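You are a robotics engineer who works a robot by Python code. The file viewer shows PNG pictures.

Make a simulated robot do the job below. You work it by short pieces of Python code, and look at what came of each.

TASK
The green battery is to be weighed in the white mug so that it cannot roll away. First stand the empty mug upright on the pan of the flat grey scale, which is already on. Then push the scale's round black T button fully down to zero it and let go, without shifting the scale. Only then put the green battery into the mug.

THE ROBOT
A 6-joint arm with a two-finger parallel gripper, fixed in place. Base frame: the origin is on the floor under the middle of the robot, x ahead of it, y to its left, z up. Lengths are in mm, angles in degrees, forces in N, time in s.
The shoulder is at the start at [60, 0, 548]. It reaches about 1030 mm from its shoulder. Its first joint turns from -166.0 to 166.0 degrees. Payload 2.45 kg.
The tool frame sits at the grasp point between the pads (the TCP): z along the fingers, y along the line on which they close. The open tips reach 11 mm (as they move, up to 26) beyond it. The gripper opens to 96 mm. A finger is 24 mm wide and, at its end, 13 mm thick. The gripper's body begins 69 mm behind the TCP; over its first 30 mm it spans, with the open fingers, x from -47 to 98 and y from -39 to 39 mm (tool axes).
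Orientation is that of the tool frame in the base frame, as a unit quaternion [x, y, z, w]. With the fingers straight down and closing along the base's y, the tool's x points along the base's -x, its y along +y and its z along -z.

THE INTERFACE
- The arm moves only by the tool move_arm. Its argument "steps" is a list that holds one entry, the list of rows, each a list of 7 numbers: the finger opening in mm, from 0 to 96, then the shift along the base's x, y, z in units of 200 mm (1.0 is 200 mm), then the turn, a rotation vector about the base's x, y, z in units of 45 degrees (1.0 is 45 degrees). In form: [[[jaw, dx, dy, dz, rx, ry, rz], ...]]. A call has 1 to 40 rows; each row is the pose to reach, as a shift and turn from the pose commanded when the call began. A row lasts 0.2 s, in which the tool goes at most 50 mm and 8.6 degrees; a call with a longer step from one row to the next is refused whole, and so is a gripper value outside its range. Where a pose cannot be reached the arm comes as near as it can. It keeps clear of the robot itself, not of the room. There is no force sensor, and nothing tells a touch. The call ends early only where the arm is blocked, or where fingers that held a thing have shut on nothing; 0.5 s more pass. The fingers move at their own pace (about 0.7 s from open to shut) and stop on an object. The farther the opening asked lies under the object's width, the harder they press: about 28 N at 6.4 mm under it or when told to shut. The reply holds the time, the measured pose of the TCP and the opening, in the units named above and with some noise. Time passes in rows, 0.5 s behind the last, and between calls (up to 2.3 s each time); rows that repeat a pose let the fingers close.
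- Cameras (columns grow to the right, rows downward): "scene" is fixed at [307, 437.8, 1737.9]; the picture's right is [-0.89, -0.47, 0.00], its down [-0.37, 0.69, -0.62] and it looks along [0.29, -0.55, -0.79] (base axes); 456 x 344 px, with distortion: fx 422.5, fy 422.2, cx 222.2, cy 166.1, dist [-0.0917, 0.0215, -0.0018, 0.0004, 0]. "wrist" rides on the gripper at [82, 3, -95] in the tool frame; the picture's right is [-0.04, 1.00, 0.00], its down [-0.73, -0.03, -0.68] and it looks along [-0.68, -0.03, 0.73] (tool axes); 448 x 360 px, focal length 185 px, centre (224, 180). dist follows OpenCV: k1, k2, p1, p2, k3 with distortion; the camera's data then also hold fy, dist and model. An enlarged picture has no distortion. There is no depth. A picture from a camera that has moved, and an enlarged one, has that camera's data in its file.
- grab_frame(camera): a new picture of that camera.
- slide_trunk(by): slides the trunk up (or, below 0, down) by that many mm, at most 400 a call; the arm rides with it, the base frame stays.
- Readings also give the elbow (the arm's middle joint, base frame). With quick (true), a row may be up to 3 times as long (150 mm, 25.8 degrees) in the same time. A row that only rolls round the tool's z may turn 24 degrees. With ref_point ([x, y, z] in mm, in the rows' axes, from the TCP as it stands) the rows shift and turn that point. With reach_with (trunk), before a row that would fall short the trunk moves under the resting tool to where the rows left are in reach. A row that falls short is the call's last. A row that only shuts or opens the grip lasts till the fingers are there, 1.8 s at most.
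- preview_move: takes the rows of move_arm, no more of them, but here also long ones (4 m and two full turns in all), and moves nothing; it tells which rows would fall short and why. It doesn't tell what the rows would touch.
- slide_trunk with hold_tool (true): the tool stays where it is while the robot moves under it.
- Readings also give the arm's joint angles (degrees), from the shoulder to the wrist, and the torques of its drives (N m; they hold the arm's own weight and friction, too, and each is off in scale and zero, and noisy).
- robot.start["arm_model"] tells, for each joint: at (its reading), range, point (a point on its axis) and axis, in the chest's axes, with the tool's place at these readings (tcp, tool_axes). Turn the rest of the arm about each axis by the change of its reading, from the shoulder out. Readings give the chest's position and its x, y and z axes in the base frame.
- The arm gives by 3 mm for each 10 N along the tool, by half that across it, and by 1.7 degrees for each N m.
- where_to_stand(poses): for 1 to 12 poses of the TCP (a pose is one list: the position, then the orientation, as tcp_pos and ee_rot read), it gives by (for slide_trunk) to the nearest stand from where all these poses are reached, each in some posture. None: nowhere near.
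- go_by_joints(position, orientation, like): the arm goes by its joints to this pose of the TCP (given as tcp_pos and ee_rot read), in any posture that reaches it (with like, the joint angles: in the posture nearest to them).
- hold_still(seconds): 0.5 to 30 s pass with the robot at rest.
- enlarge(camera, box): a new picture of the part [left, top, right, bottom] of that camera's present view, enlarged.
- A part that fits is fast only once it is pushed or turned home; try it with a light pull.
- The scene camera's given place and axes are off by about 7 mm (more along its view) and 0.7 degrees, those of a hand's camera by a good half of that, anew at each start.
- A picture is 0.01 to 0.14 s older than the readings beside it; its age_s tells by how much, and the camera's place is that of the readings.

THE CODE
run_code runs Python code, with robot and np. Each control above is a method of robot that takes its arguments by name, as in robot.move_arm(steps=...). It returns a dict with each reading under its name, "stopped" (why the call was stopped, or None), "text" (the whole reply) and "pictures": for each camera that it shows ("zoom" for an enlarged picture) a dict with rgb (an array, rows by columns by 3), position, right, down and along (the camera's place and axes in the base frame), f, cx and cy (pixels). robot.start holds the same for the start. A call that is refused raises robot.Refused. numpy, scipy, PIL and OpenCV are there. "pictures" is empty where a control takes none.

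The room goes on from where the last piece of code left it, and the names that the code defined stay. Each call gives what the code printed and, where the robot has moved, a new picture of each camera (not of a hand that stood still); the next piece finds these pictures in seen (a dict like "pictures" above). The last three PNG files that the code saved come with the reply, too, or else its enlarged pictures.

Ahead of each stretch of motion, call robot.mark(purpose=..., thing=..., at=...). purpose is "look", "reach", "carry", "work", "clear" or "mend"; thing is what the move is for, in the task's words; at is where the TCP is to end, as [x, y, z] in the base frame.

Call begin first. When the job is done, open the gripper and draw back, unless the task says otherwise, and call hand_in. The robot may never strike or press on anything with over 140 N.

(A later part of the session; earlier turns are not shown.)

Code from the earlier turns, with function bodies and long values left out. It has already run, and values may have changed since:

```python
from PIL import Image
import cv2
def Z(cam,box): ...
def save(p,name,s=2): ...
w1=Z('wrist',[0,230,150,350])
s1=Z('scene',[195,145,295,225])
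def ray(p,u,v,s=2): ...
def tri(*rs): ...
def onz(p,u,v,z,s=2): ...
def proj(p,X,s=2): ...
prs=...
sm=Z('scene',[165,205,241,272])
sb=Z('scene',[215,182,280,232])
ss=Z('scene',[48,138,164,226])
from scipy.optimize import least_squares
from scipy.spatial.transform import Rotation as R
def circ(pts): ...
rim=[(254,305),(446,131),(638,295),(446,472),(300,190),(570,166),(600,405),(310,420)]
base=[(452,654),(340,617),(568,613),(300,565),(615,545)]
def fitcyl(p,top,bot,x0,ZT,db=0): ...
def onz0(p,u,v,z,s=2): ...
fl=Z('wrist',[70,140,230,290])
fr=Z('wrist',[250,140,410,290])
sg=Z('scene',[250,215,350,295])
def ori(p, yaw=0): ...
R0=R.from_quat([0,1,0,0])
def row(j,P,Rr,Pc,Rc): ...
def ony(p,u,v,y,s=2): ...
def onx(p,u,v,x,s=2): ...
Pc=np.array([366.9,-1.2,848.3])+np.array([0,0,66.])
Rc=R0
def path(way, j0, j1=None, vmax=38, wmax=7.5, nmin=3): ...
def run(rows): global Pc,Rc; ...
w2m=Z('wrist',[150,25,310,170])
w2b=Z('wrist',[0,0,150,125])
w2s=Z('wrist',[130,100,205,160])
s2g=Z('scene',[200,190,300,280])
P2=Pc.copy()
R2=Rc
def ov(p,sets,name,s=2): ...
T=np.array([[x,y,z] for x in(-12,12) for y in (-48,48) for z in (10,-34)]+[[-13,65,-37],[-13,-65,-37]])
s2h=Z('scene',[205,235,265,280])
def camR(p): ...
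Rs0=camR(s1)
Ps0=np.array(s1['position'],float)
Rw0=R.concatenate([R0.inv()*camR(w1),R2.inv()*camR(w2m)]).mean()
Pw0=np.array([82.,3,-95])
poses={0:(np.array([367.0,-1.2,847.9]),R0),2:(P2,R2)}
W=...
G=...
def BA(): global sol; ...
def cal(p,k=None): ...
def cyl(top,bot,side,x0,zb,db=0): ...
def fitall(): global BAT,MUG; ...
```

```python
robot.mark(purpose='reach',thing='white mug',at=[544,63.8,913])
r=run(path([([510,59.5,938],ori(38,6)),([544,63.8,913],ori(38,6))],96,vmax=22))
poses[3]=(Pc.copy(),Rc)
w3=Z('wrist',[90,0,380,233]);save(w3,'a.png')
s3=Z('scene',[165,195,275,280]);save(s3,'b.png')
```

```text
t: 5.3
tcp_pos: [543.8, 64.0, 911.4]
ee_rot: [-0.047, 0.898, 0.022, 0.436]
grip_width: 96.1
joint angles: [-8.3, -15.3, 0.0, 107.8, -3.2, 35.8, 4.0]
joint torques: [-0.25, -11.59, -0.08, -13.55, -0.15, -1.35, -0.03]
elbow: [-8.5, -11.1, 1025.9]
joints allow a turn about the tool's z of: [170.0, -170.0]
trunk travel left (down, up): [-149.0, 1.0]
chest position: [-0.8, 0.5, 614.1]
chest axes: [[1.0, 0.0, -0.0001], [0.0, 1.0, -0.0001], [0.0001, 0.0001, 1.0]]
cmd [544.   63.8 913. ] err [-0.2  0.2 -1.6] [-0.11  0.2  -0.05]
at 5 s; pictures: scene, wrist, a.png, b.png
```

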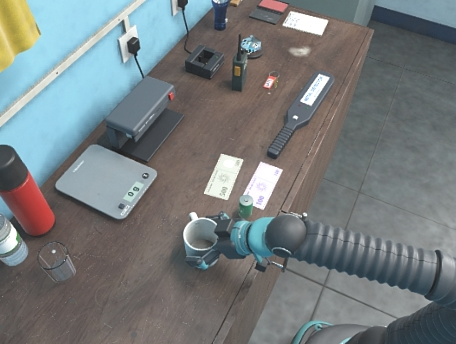

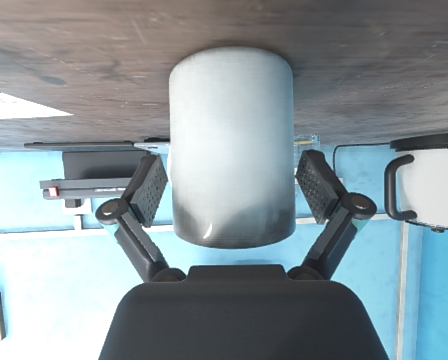

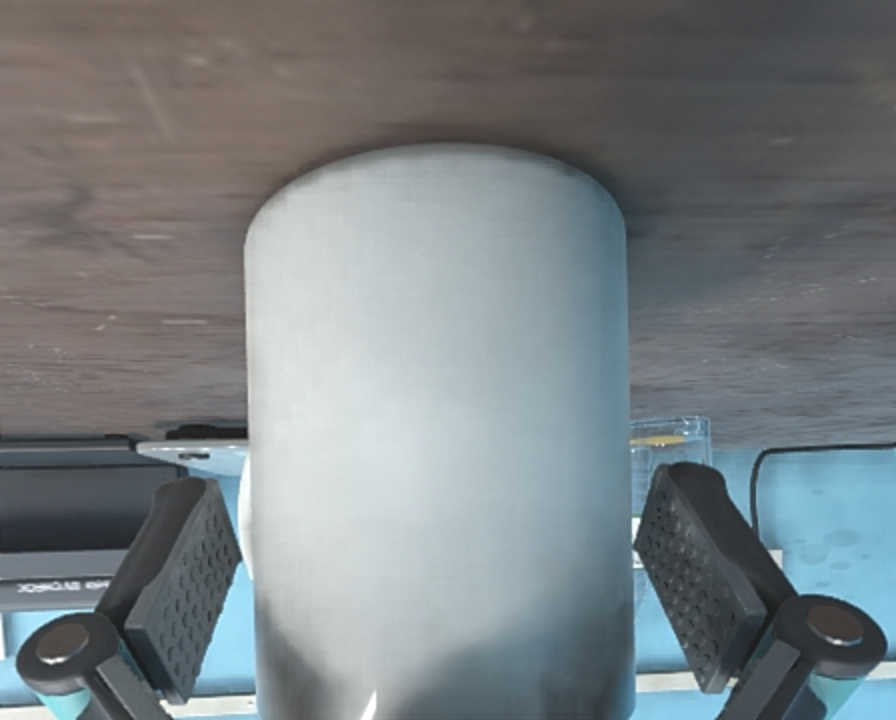

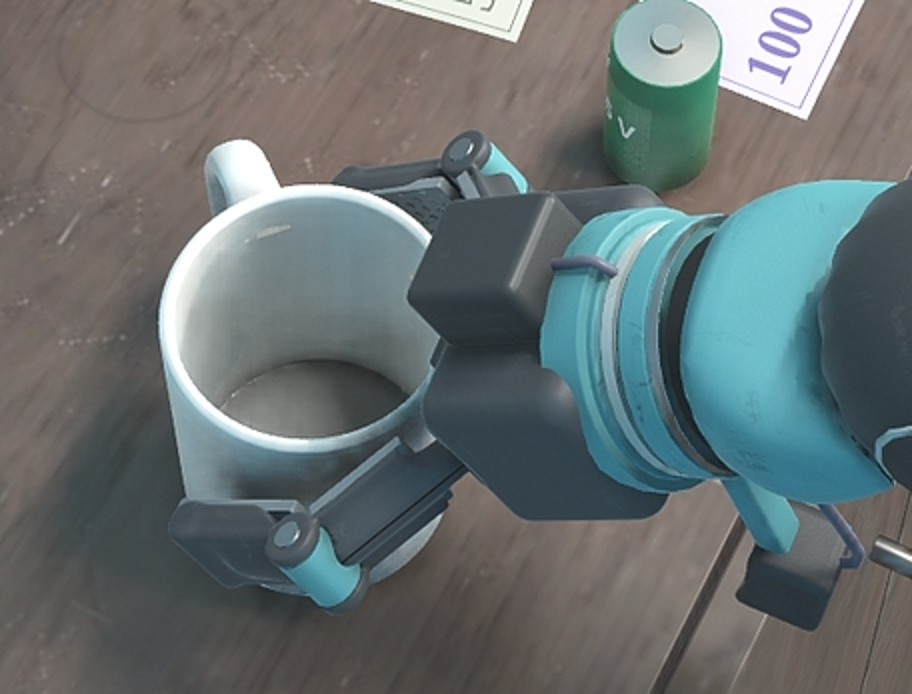

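```python
r=run([[68,0,0,0,0,0,0]])
a=cal(ss)
print('corners',[onz(a,*q,869) for q in [(365,38),(880,262),(587,650),(42,392)]])
print('disp',[onz(a,*q,869) for q in [(699,339),(758,365),(654,499),(594,471)]],'logo',onz(a,246,222,869),'sw',onz(a,582,525,876))
w3c=Z('wrist',[80,30,390,279]);save(w3c,'a.png')
s3c=Z('scene',[165,195,275,280]);save(s3c,'b.png')
```

```text
t: 6.0
tcp_pos: [543.8, 64.3, 911.5]
ee_rot: [-0.048, 0.898, 0.024, 0.437]
grip_width: 76.9
joint angles: [-8.4, -15.3, 0.0, 107.8, -3.2, 35.7, 4.1]
joint torques: [0.58, -10.41, 0.41, -13.09, -0.23, -1.06, -0.02]
elbow: [-8.5, -11.1, 1025.9]
joints allow a turn about the tool's z of: [170.0, -170.0]
trunk travel left (down, up): [-149.0, 1.0]
chest position: [-0.8, 0.5, 614.1]
chest axes: [[1.0, 0.0001, 0.0], [-0.0001, 1.0, -0.0001], [0.0, 0.0001, 1.0]]
cmd [544.   63.8 913. ] err [-0.2  0.5 -1.5] [0.06 0.1  0.15]
corners [array([965.7, -84.4, 869. ]), array([748.8, -82.9, 869. ]), array([748.2,  86.6, 869. ]), array([963.2,  87.9, 869. ])]
disp [array([784.8, -28.2, 869. ]), array([761.5, -28.2, 869. ]), array([761.7,  31.1, 869. ]), array([785.,  31., 869.])] logo [949.6   1.3 869. ] sw [772.6  52.8 876. ]
at 6 s; pictures: scene, wrist, a.png, b.png
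```

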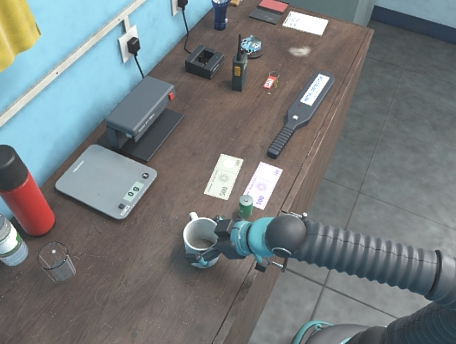

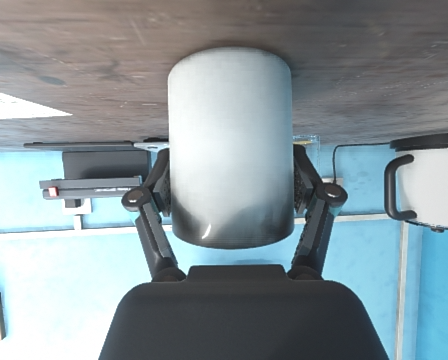

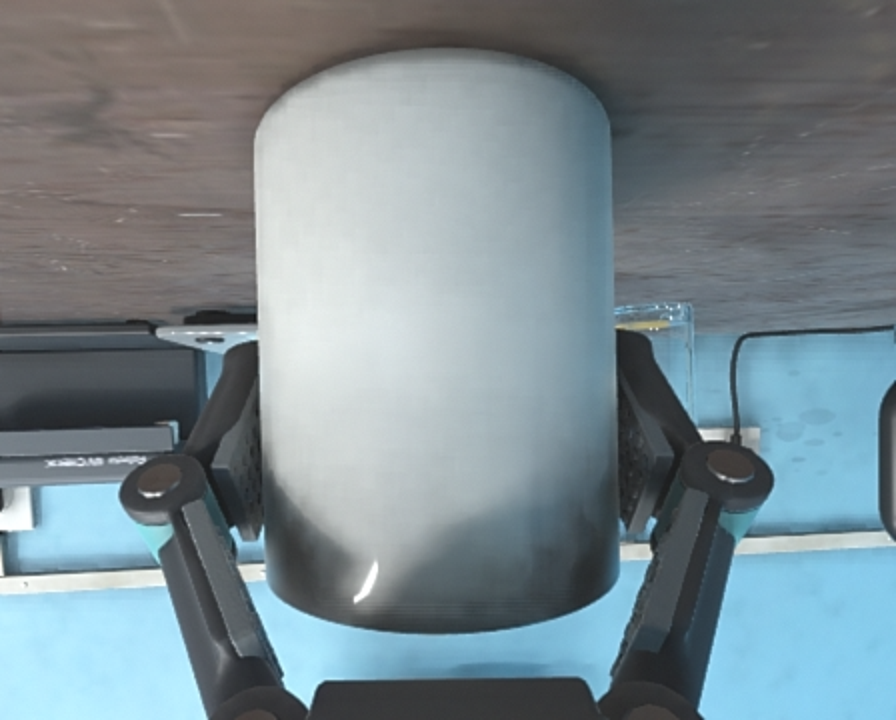

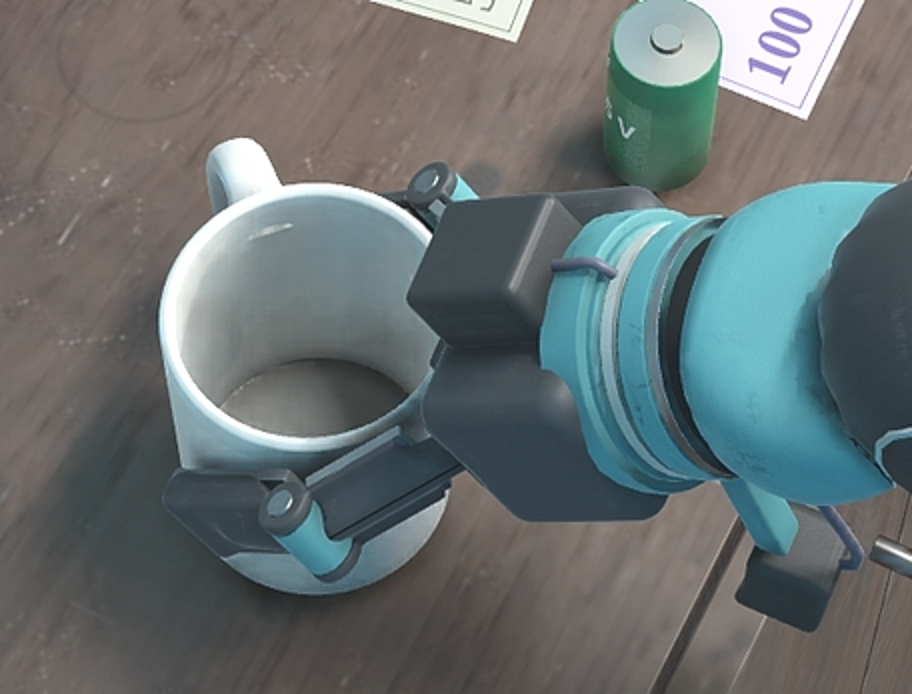

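```python
robot.mark(purpose='carry',thing='white mug',at=[866,1.5,931.5])
rows=path([([553,62.5,950],ori(38,6)),([690,33,975],ori(38,3)),([845,3,962],ori(38,0)),([866,1.5,942],ori(38,0))],68,vmax=34)
pv=robot.preview_move(steps=[rows])['text'];print(len(rows),pv)
if 'every row' in pv:
    r=run(rows);poses[4]=(Pc.copy(),Rc)
    w4=Z('wrist',[80,0,390,249]);save(w4,'a.png')
    s4=Z('scene',[48,125,178,226]);save(s4,'b.png')
```

```text
15 every row is in reach
t: 9.6
tcp_pos: [866.7, 2.1, 940.0]
ee_rot: [-0.002, 0.899, 0.001, 0.438]
grip_width: 76.9
joint angles: [-0.1, 35.8, 0.0, 37.2, 0.1, 55.1, -0.1]
joint torques: [0.46, -43.86, 0.21, -14.03, 0.08, -1.73, -0.07]
elbow: [336.1, 1.9, 928.6]
joints allow a turn about the tool's z of: [170.0, -170.0]
trunk travel left (down, up): [-149.0, 1.0]
chest position: [-0.6, 0.4, 614.1]
chest axes: [[1.0, 0.0, -0.0003], [0.0, 1.0, -0.0001], [0.0003, 0.0001, 1.0]]
cmd [866.    1.5 942. ] err [ 0.7  0.6 -2. ] [0.   0.05 0.26]
at 10 s; pictures: scene, wrist, a.png, b.png
```

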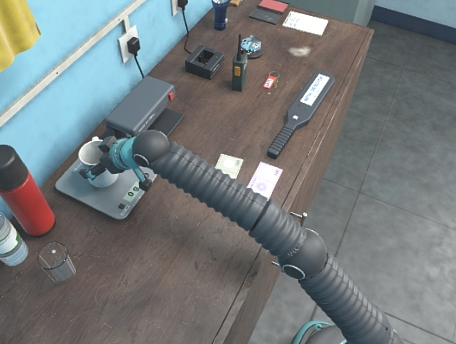

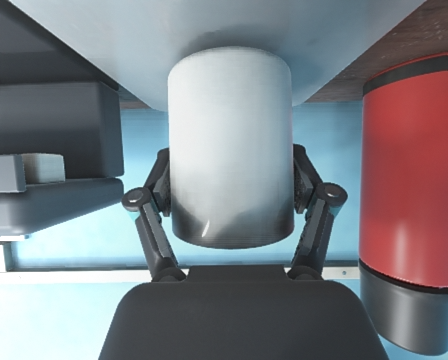

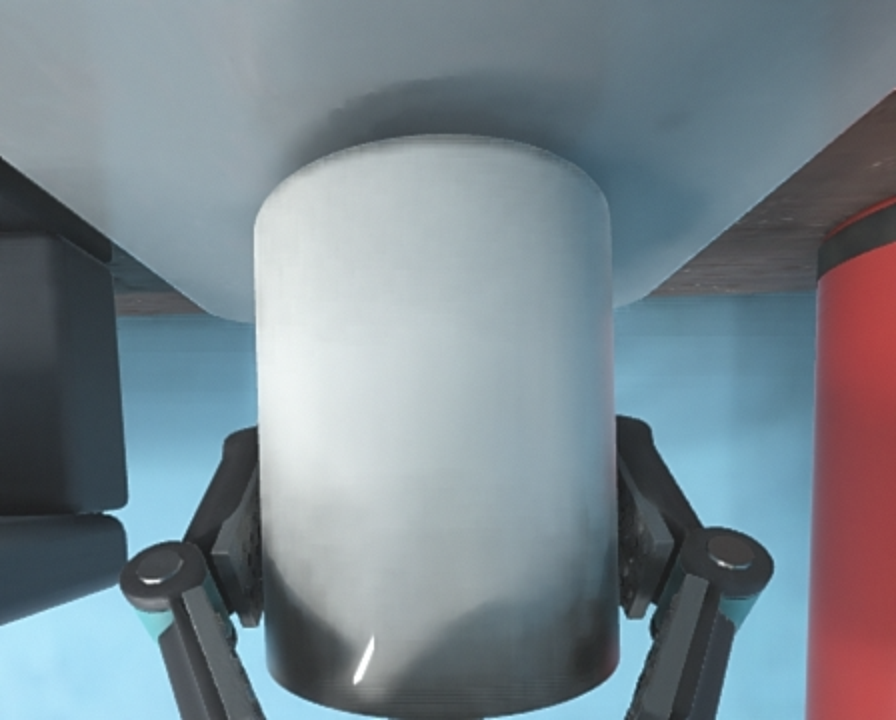

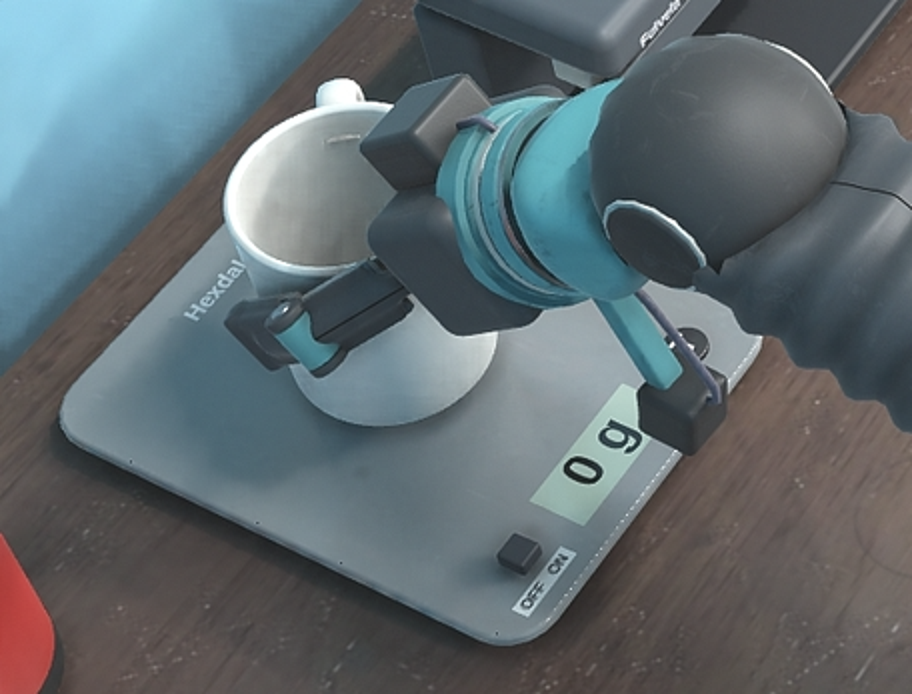

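```python
def toolpose(p):
    # tool pose implied by a wrist picture's given camera pose
    Rt=camR(p)*Rw0.inv();return (np.array(p['position'])-Rt.apply([82.8,3.4,-95.8]),Rt)
for p,k in ((w1,0),(w2m,2),(w3,3),(w3c,3),(w4,4),(seen['wrist'],4)): 
    P,Rt=toolpose(p);print(k,P.round(1),poses[k][0],(Rt*poses[k][1].inv()).as_rotvec(degrees=True).round(2))
b=cal(w4,(np.array([866.4,1.8,940.5]),Rc))
for z in (865,867,869,871): print(z,[onz(b,*q,z) for q in [(0,155),(180,294),(895,88),(650,295)]])
```

```text
0 [366.7  -2.  847.4] [367.   -1.2 847.9] [ 0.01 -0.02 -0.08]
2 [478.8  52.9 960.1] [480.  52. 960.] [-0.07  0.01  0.04]
3 [545.1  62.6 911.9] [544.   63.8 913. ] [-0.06  0.14  0.11]
3 [545.1  62.9 912. ] [544.   63.8 913. ] [-0.05  0.09  0.11]
4 [866.6   1.7 939.8] [866.    1.5 942. ] [0.05 0.14 0.44]
4 [866.6   1.7 939.8] [866.    1.5 942. ] [0.05 0.14 0.44]
865 [array([855.1, -86.8, 865. ]), array([939.3, -88.7, 865. ]), array([847.4,  87.6, 865. ]), array([960.3,  89. , 865. ])]
867 [array([851.8, -84.2, 867. ]), array([933.6, -86.1, 867. ]), array([844.3,  85. , 867. ]), array([953.9,  86.4, 867. ])]
869 [array([848.4, -81.7, 869. ]), array([927.8, -83.5, 869. ]), array([841.2,  82.5, 869. ]), array([947.5,  83.8, 869. ])]
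871 [array([845.1, -79.2, 871. ]), array([922. , -80.9, 871. ]), array([838.1,  79.9, 871. ]), array([941.1,  81.2, 871. ])]
at 10 s; pictures: none, as the robot has not moved
```

```python
robot.mark(purpose='carry',thing='white mug',at=[866,1.5,930.3])
r=run(path([([866,1.5,930.3],ori(38,0))],68,nmin=4))
s5=Z('scene',[48,125,178,226]);save(s5,'b.png')
```

```text
t: 10.6
tcp_pos: [866.6, 1.0, 930.4]
ee_rot: [-0.002, 0.899, 0.001, 0.438]
grip_width: 76.9
joint angles: [-0.1, 34.7, 0.0, 41.0, 0.1, 52.5, -0.2]
joint torques: [-0.07, -42.85, 0.36, -13.78, -0.03, -1.72, -0.03]
elbow: [331.1, 0.3, 931.9]
joints allow a turn about the tool's z of: [170.0, -170.0]
trunk travel left (down, up): [-149.0, 1.0]
chest position: [-0.6, 0.4, 614.1]
chest axes: [[1.0, 0.0, -0.0003], [0.0, 1.0, -0.0001], [0.0003, 0.0001, 1.0]]
cmd [866.    1.5 930.3] err [ 0.6 -0.5  0.1] [0.   0.05 0.26]
at 11 s; pictures: scene, wrist, b.png
```

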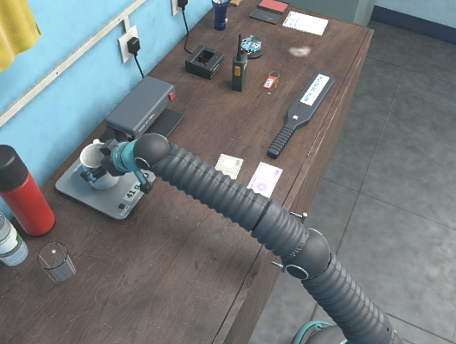

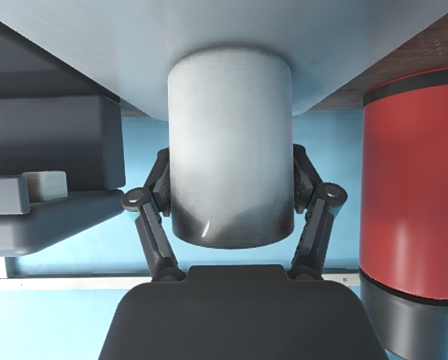

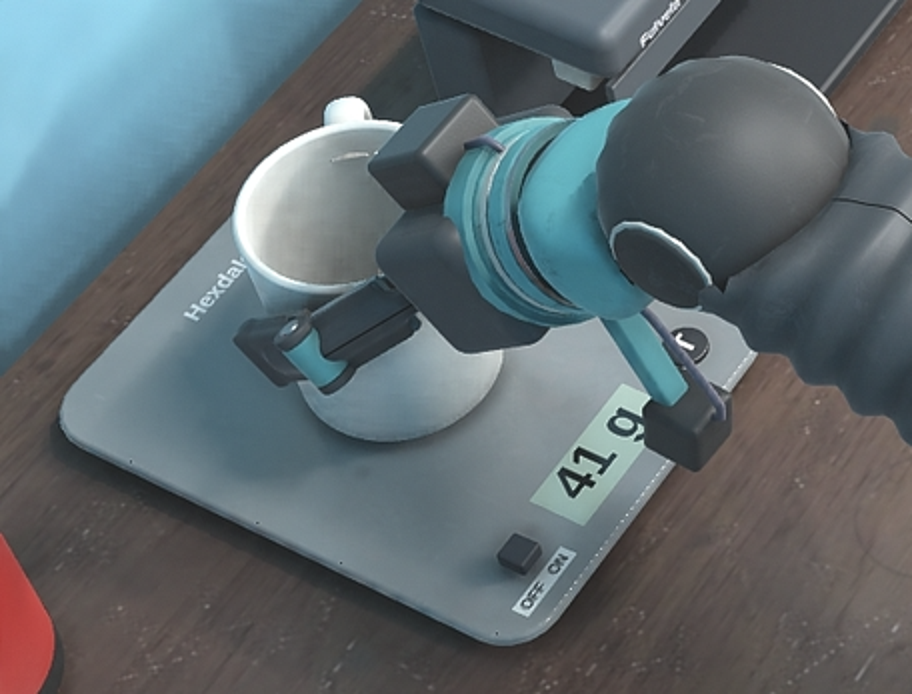

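```python
robot.mark(purpose='clear',thing='white mug',at=[785,1.5,962])
r=run([[96,0,0,0,0,0,0]]+path([([785,1.5,962],ori(41,0))],96,vmax=25))
s6=Z('scene',[48,125,178,226]);save(s6,'c.png');w6=Z('wrist',[40,0,340,241]);poses[6]=(Pc.copy(),Rc)
robot.mark(purpose='reach',thing='T button',at=[770,-53.4,912])
rows=path([([770,-53.4,912],ori(60,-4))],96,0,vmax=20,wmax=5)
for i,q in enumerate(rows): q[0]=float(max(0,96-32*(i+1)))
pv=robot.preview_move(steps=[rows])['text'];print(len(rows),pv)
if 'every row' in pv:
    r=run(rows);poses[7]=(Pc.copy(),Rc)
    w7=Z('wrist',[160,70,310,190]);save(w7,'a.png')
    s7=Z('scene',[100,150,180,211]);save(s7,'b.png')
```

```text
t: 12.7
tcp_pos: [786.3, 2.3, 961.0]
ee_rot: [-0.001, 0.909, 0.0, 0.416]
grip_width: 96.1
joint angles: [-0.2, 21.6, 0.0, 56.2, 0.0, 53.0, 0.0]
joint torques: [-0.14, -33.06, 0.29, -13.29, 0.02, -1.2, -0.07]
elbow: [251.0, 2.3, 987.2]
joints allow a turn about the tool's z of: [170.0, -170.0]
trunk travel left (down, up): [-149.0, 1.0]
chest position: [-0.7, 0.4, 614.1]
chest axes: [[1.0, 0.0, -0.0001], [0.0, 1.0, -0.0001], [0.0001, 0.0001, 1.0]]
cmd [785.    1.5 962. ] err [ 1.3  0.8 -1. ] [-0.05 -0.18  0.1 ]
6 every row is in reach
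t: 14.3
tcp_pos: [770.3, -52.4, 910.7]
ee_rot: [0.033, 0.965, -0.006, 0.259]
grip_width: 0.0
joint angles: [4.5, 30.5, 0.0, 42.4, 0.4, 77.0, -0.4]
joint torques: [0.18, -36.66, -0.12, -12.1, -0.06, -0.82, -0.04]
elbow: [305.1, -18.6, 952.9]
joints allow a turn about the tool's z of: [170.0, -170.0]
trunk travel left (down, up): [-149.0, 1.0]
chest position: [-0.8, 0.4, 614.1]
chest axes: [[1.0, 0.0, -0.0001], [0.0, 1.0, -0.0001], [0.0001, 0.0001, 1.0]]
cmd [770.  -53.4 912. ] err [ 0.3  1.  -1.3] [ 0.31 -0.06  0.17]
at 14 s; pictures: scene, wrist, c.png, a.png, b.png
```

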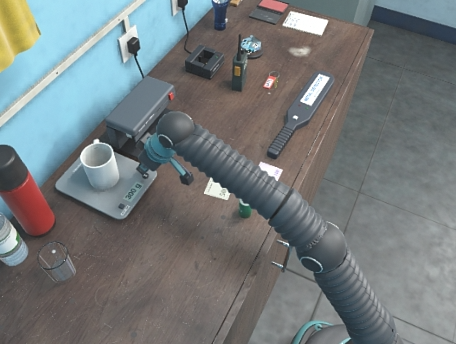

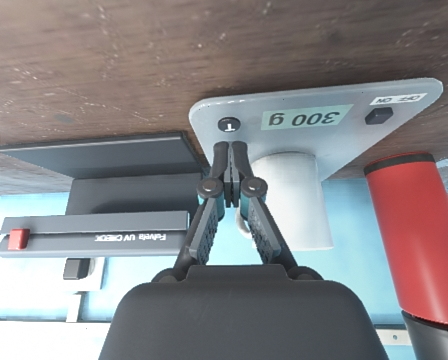

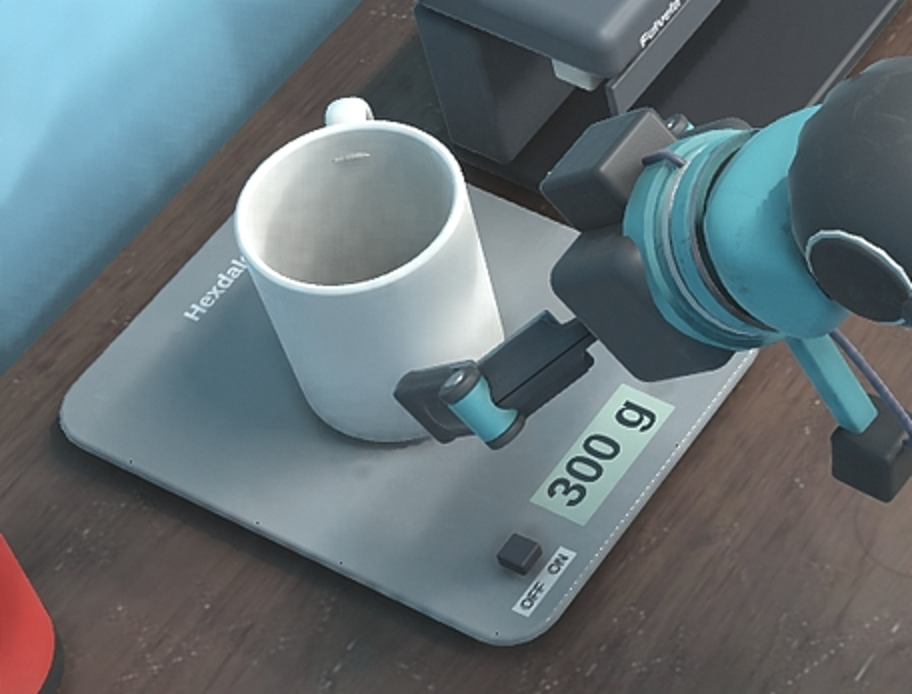

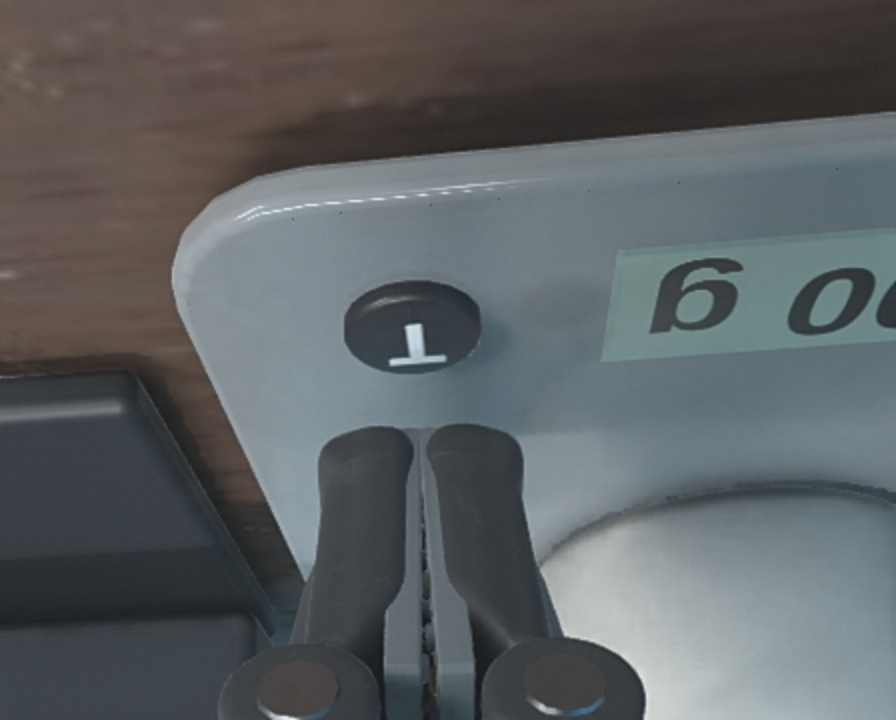

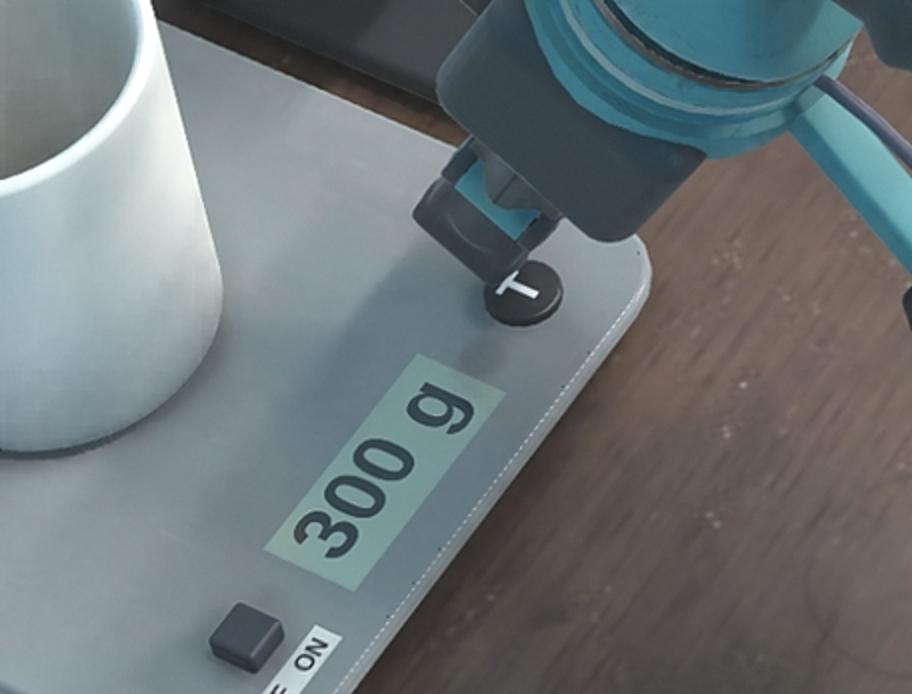

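```python
print(toolpose(w7)[0])
poses[7]=(np.array([770.3,-52.9,911.0]),R.from_quat(r['ee_rot']))
w7w=Z('wrist',[240,60,448,260]);save(w7w,'a.png')
b=cal(w7,poses[7]);a=cal(s7)
print('btn',tri(ray(b,413,337),ray(a,524,290)),'stem',tri(ray(b,412,324),ray(a,537,296)))
print('disp',tri(ray(b,618,250),ray(a,505,393)),tri(ray(b,601,362),ray(a,418,353)))
print('tip',tri(ray(b,505,433),ray(a,497,285)))
P,Rt=poses[7]
for xx in (9,10,12):
    o,d=ray(b,420,426);o=Rt.inv().apply(o-P);d=Rt.inv().apply(d);q=o+d*(xx-o[0])/d[0];print(q.round(1),(P+Rt.apply(q)).round(1))
print('btn edges',onz(b,343,330,871),onz(b,482,324,871),onz(b,415,374,871.5))
```

```text
[770.35715798 -54.55466019 912.04368866]
btn (array([772.5, -53.2, 871.4]), [0.1, 0.1]) stem (array([768.8, -53. , 871.9]), [0.2, 0.2])
disp (array([761.8, -28.5, 869. ]), [0.2, 0.2]) (array([785. , -28.5, 869.3]), [0.1, 0.1])
tip (array([770.1, -42.6, 887.2]), [0.0, 0.0])
[ 9.   0.1 28.6] [776.8 -53.  881.7]
[10.   0.1 26.9] [775.1 -53.  882.7]
[12.   0.1 23.6] [771.7 -52.8 884.6]
btn edges [770.6 -61.9 871. ] [771.6 -44.6 871. ] [781.2 -53.6 871.5]
at 14 s; pictures: a.png
```

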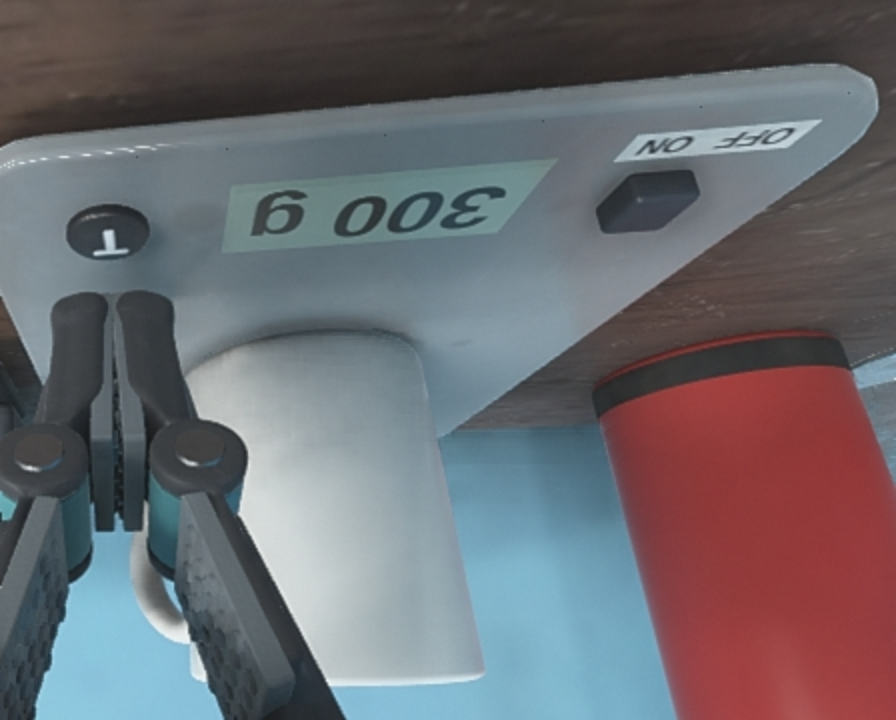

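```python
robot.mark(purpose='work',thing='T button',at=[770,-53.4,894.5])
r=run([[0,0,0,-d/200,0,0,0] for d in (5,10,13,15.5,17.5)])
w8=Z('wrist',[160,90,310,210]);save(w8,'a.png')
w8z=Z('wrist',[195,115,270,175]);save(w8z,'c.png')
s8=Z('scene',[100,150,180,211]);save(s8,'b.png');print(toolpose(w8)[0])
```

```text
t: 15.5
tcp_pos: [770.4, -53.1, 896.3]
ee_rot: [0.034, 0.965, -0.008, 0.261]
grip_width: 0.0
joint angles: [4.4, 29.0, 0.0, 47.5, 0.4, 73.2, -0.4]
joint torques: [0.16, -32.28, 0.08, -9.5, 0.04, 0.03, -0.07]
elbow: [293.6, -19.8, 956.2]
joints allow a turn about the tool's z of: [170.0, -170.0]
trunk travel left (down, up): [-149.0, 1.0]
chest position: [-0.9, 0.4, 614.2]
chest axes: [[1.0, 0.0, 0.0002], [0.0, 1.0, -0.0001], [-0.0002, 0.0001, 1.0]]
cmd [770.  -53.4 894.5] err [0.4 0.3 1.8] [ 0.11 -0.27 -0.  ]
[770.83329705 -54.26416649 895.55209388]
at 15 s; pictures: scene, wrist, a.png, c.png, b.png
```

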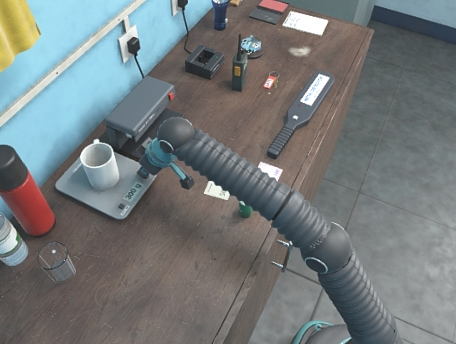

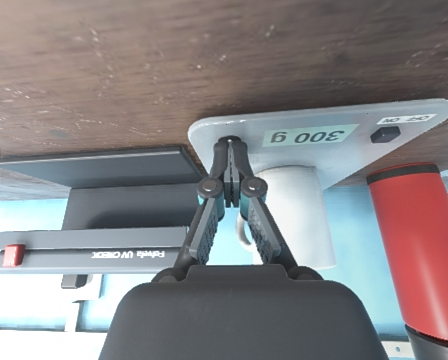

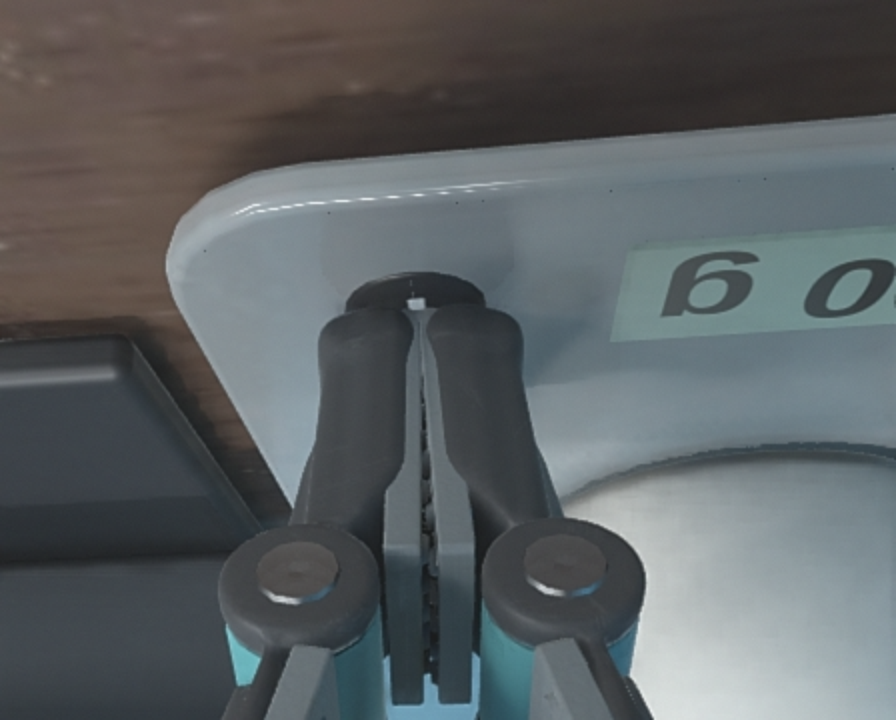

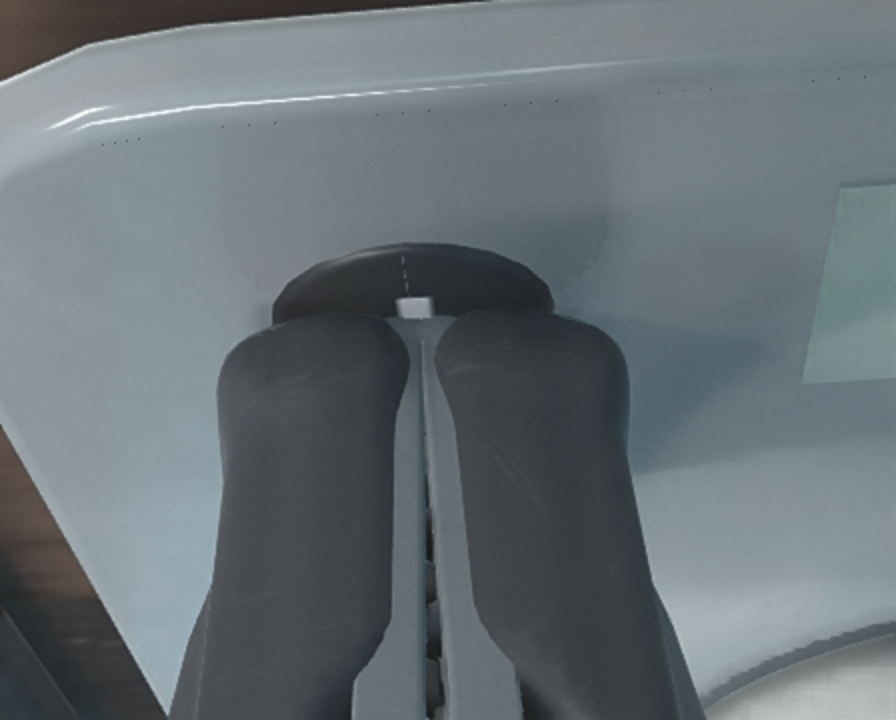

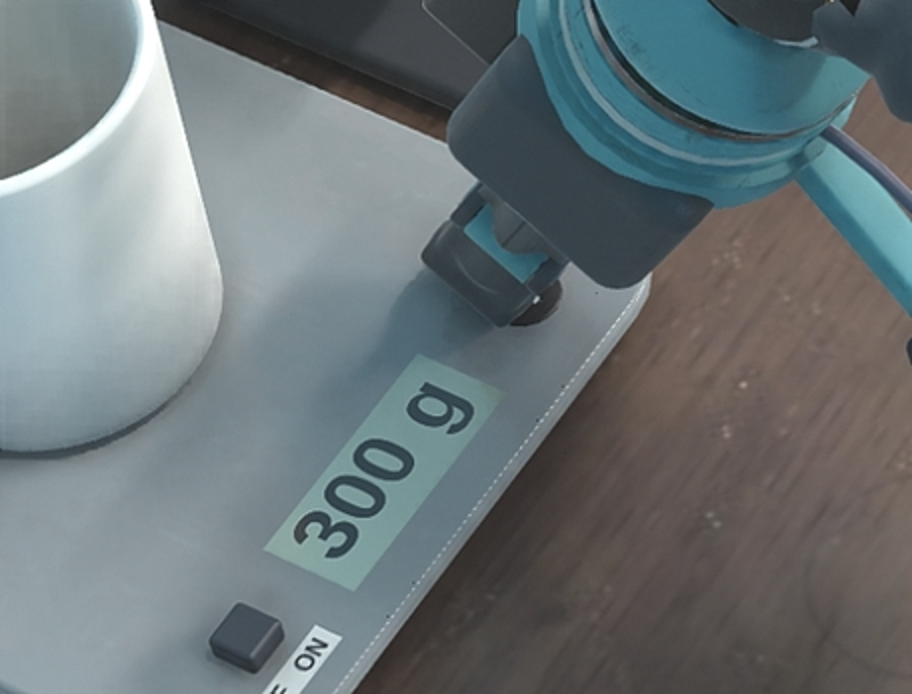

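```python
pp=(np.array([770.5,-53.2,895.8]),R.from_quat(r['ee_rot']))
print('stem',tri(ray(cal(w8z,pp),414,297),ray(cal(s8),538,299)),'disp',tri(ray(cal(w8z,pp),841,183),ray(cal(s8),505,393)),tri(ray(cal(w8z,pp),802,384),ray(cal(s8),418,353)))
print(onx(cal(w8z,pp),414,297,768.8))
s8z=Z('scene',[110,155,186,213]);save(s8z,'b.png')
```

```text
stem (array([769.1, -53.4, 869.9]), [0.1, 0.1]) disp (array([762. , -28.8, 868.4]), [0.3, 0.3]) (array([785.3, -28.8, 869. ]), [0.3, 0.3])
[768.8        -53.43309701 870.11354729]
at 15 s; pictures: b.png
```

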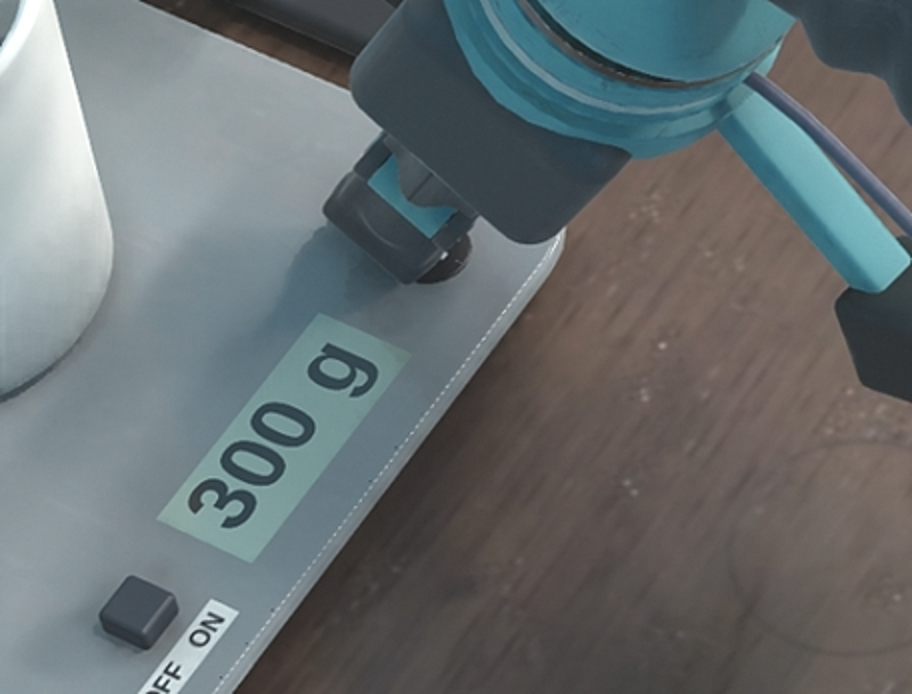

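```python
robot.mark(purpose='work',thing='T button',at=[770,-53.4,893])
r=run([[0,0,0,-1.5/200,0,0,0]])
w9z=Z('wrist',[195,115,270,175]);save(w9z,'c.png')
s9=Z('scene',[100,150,180,211]);save(s9,'b.png');print(toolpose(w9z)[0])
```

```text
t: 16.1
tcp_pos: [770.0, -52.9, 896.2]
ee_rot: [0.034, 0.964, -0.009, 0.263]
grip_width: 0.0
joint angles: [4.4, 28.8, 0.0, 47.9, 0.3, 72.8, -0.3]
joint torques: [0.25, -30.1, 0.26, -8.55, 0.39, 0.61, -0.14]
elbow: [295.0, -18.3, 957.2]
joints allow a turn about the tool's z of: [170.0, -170.0]
trunk travel left (down, up): [-149.0, 1.0]
chest position: [-0.8, 0.4, 614.2]
chest axes: [[1.0, -0.0002, 0.0002], [0.0002, 1.0, 0.0], [-0.0002, 0.0, 1.0]]
cmd [770.  -53.4 893. ] err [0.  0.5 3.2] [-0.01 -0.52 -0.03]
[770.67162112 -53.60435997 895.47006426]
at 16 s; pictures: scene, wrist, c.png, b.png
```

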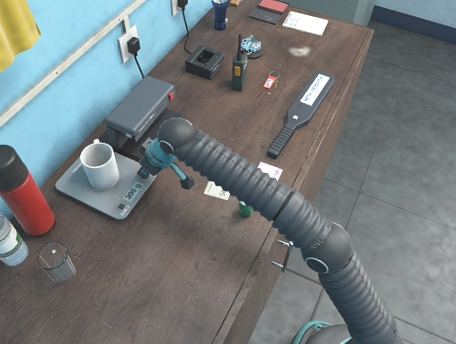

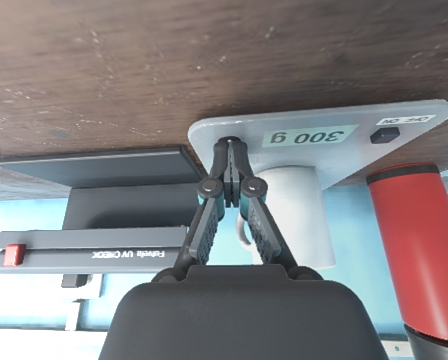

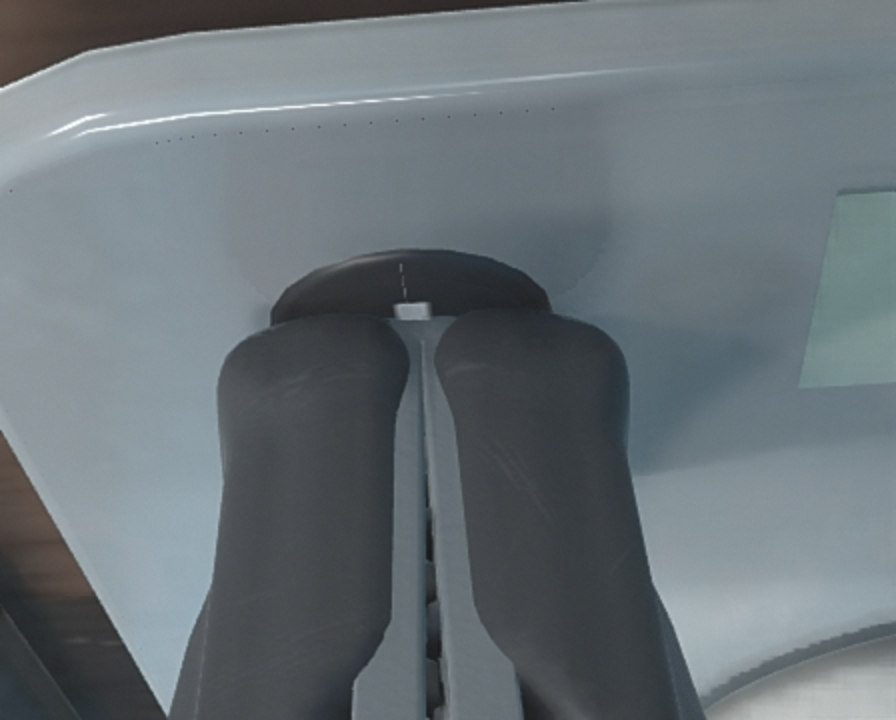

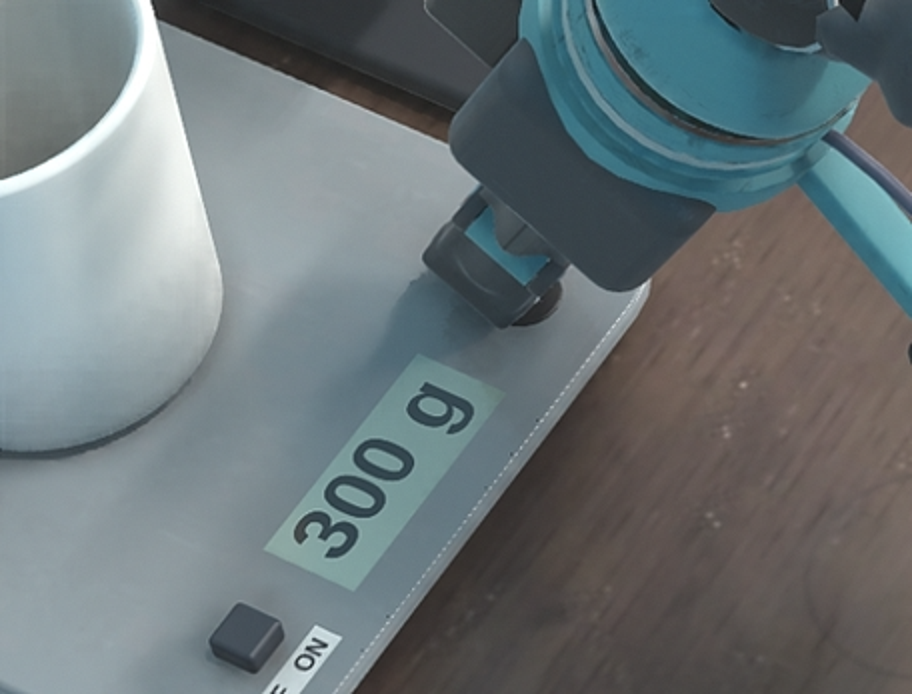

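```python
robot.mark(purpose='clear',thing='T button',at=[762,-53.4,933])
r=run([[0,dx/200,0,d/200,0,0,0] for dx,d in ((0,6),(0,18),(-3,31),(-8,40))])
poses[10]=(np.array(r['tcp_pos']),R.from_quat(r['ee_rot']))
w10=Z('wrist',[170,40,420,241]);save(w10,'a.png')
s10=Z('scene',[48,138,164,226]);save(s10,'b.png')
s10m=Z('scene',[65,137,141,195]);save(s10m,'c.png')
```

```text
t: 17.5
tcp_pos: [761.4, -53.5, 933.4]
ee_rot: [0.034, 0.965, -0.011, 0.26]
grip_width: 0.0
joint angles: [4.4, 31.1, 0.0, 37.9, 0.1, 81.0, -0.4]
joint torques: [0.1, -36.56, 0.32, -11.75, -0.08, -0.82, -0.07]
elbow: [306.4, -20.6, 948.8]
joints allow a turn about the tool's z of: [170.0, -170.0]
trunk travel left (down, up): [-149.0, 1.0]
chest position: [-0.7, 0.4, 614.1]
chest axes: [[1.0, 0.0, -0.0001], [0.0, 1.0, -0.0001], [0.0001, 0.0001, 1.0]]
cmd [762.  -53.4 933. ] err [-0.6 -0.1  0.4] [-0.21 -0.15 -0.09]
at 17 s; pictures: scene, wrist, a.png, b.png, c.png
```

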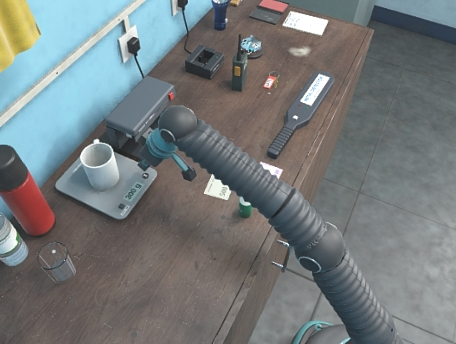

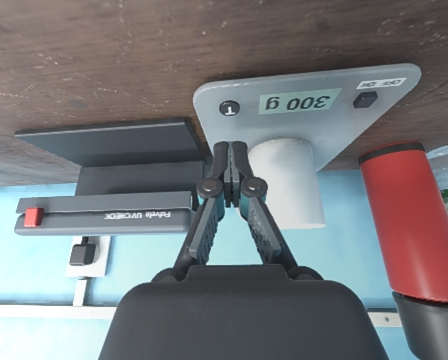

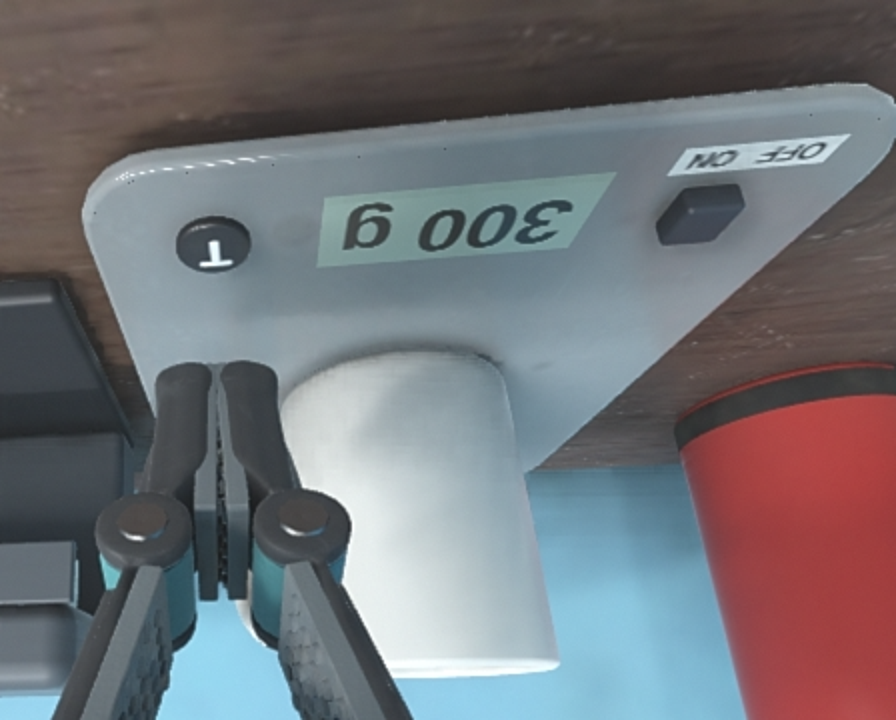

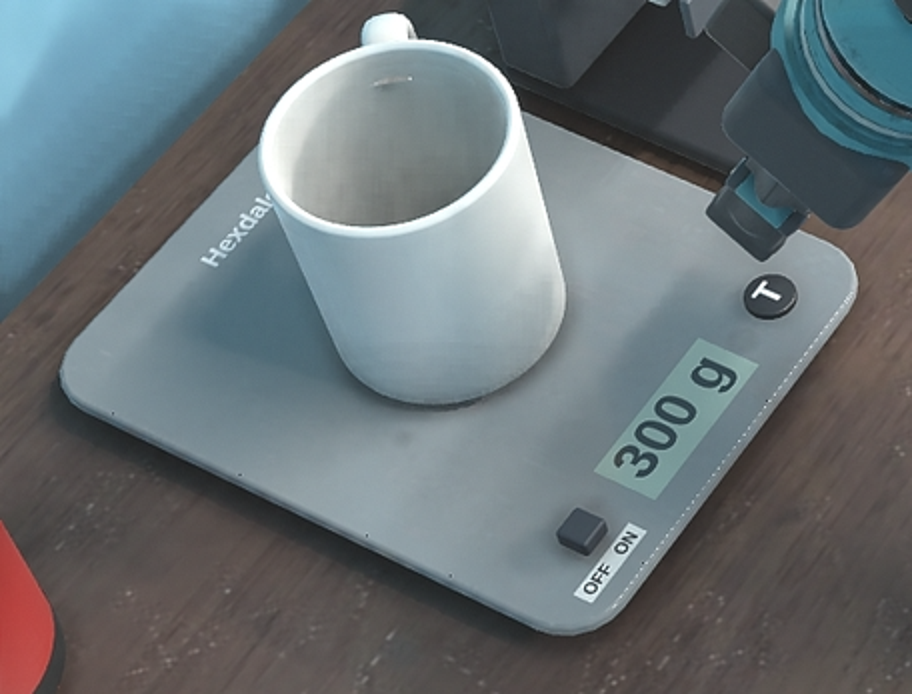

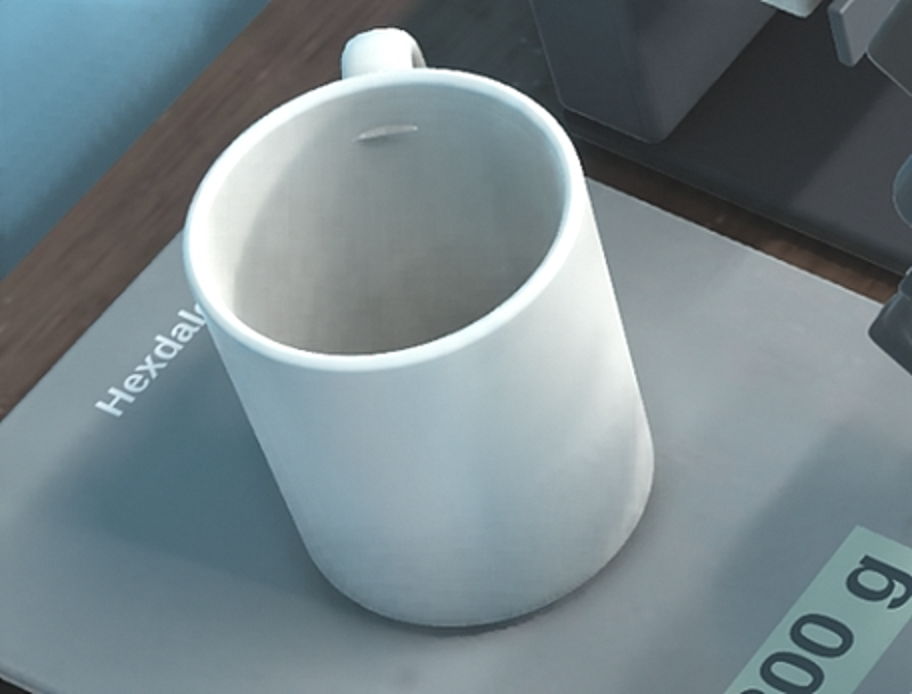

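```python
save(Z('wrist',[170,40,420,241]),'a.png')
print(robot.hold_still(seconds=1.0)['t'])
save(Z('wrist',[170,40,420,241]),'b.png')
```

```text
18.5
at 18 s; pictures: scene, wrist, a.png, b.png
```

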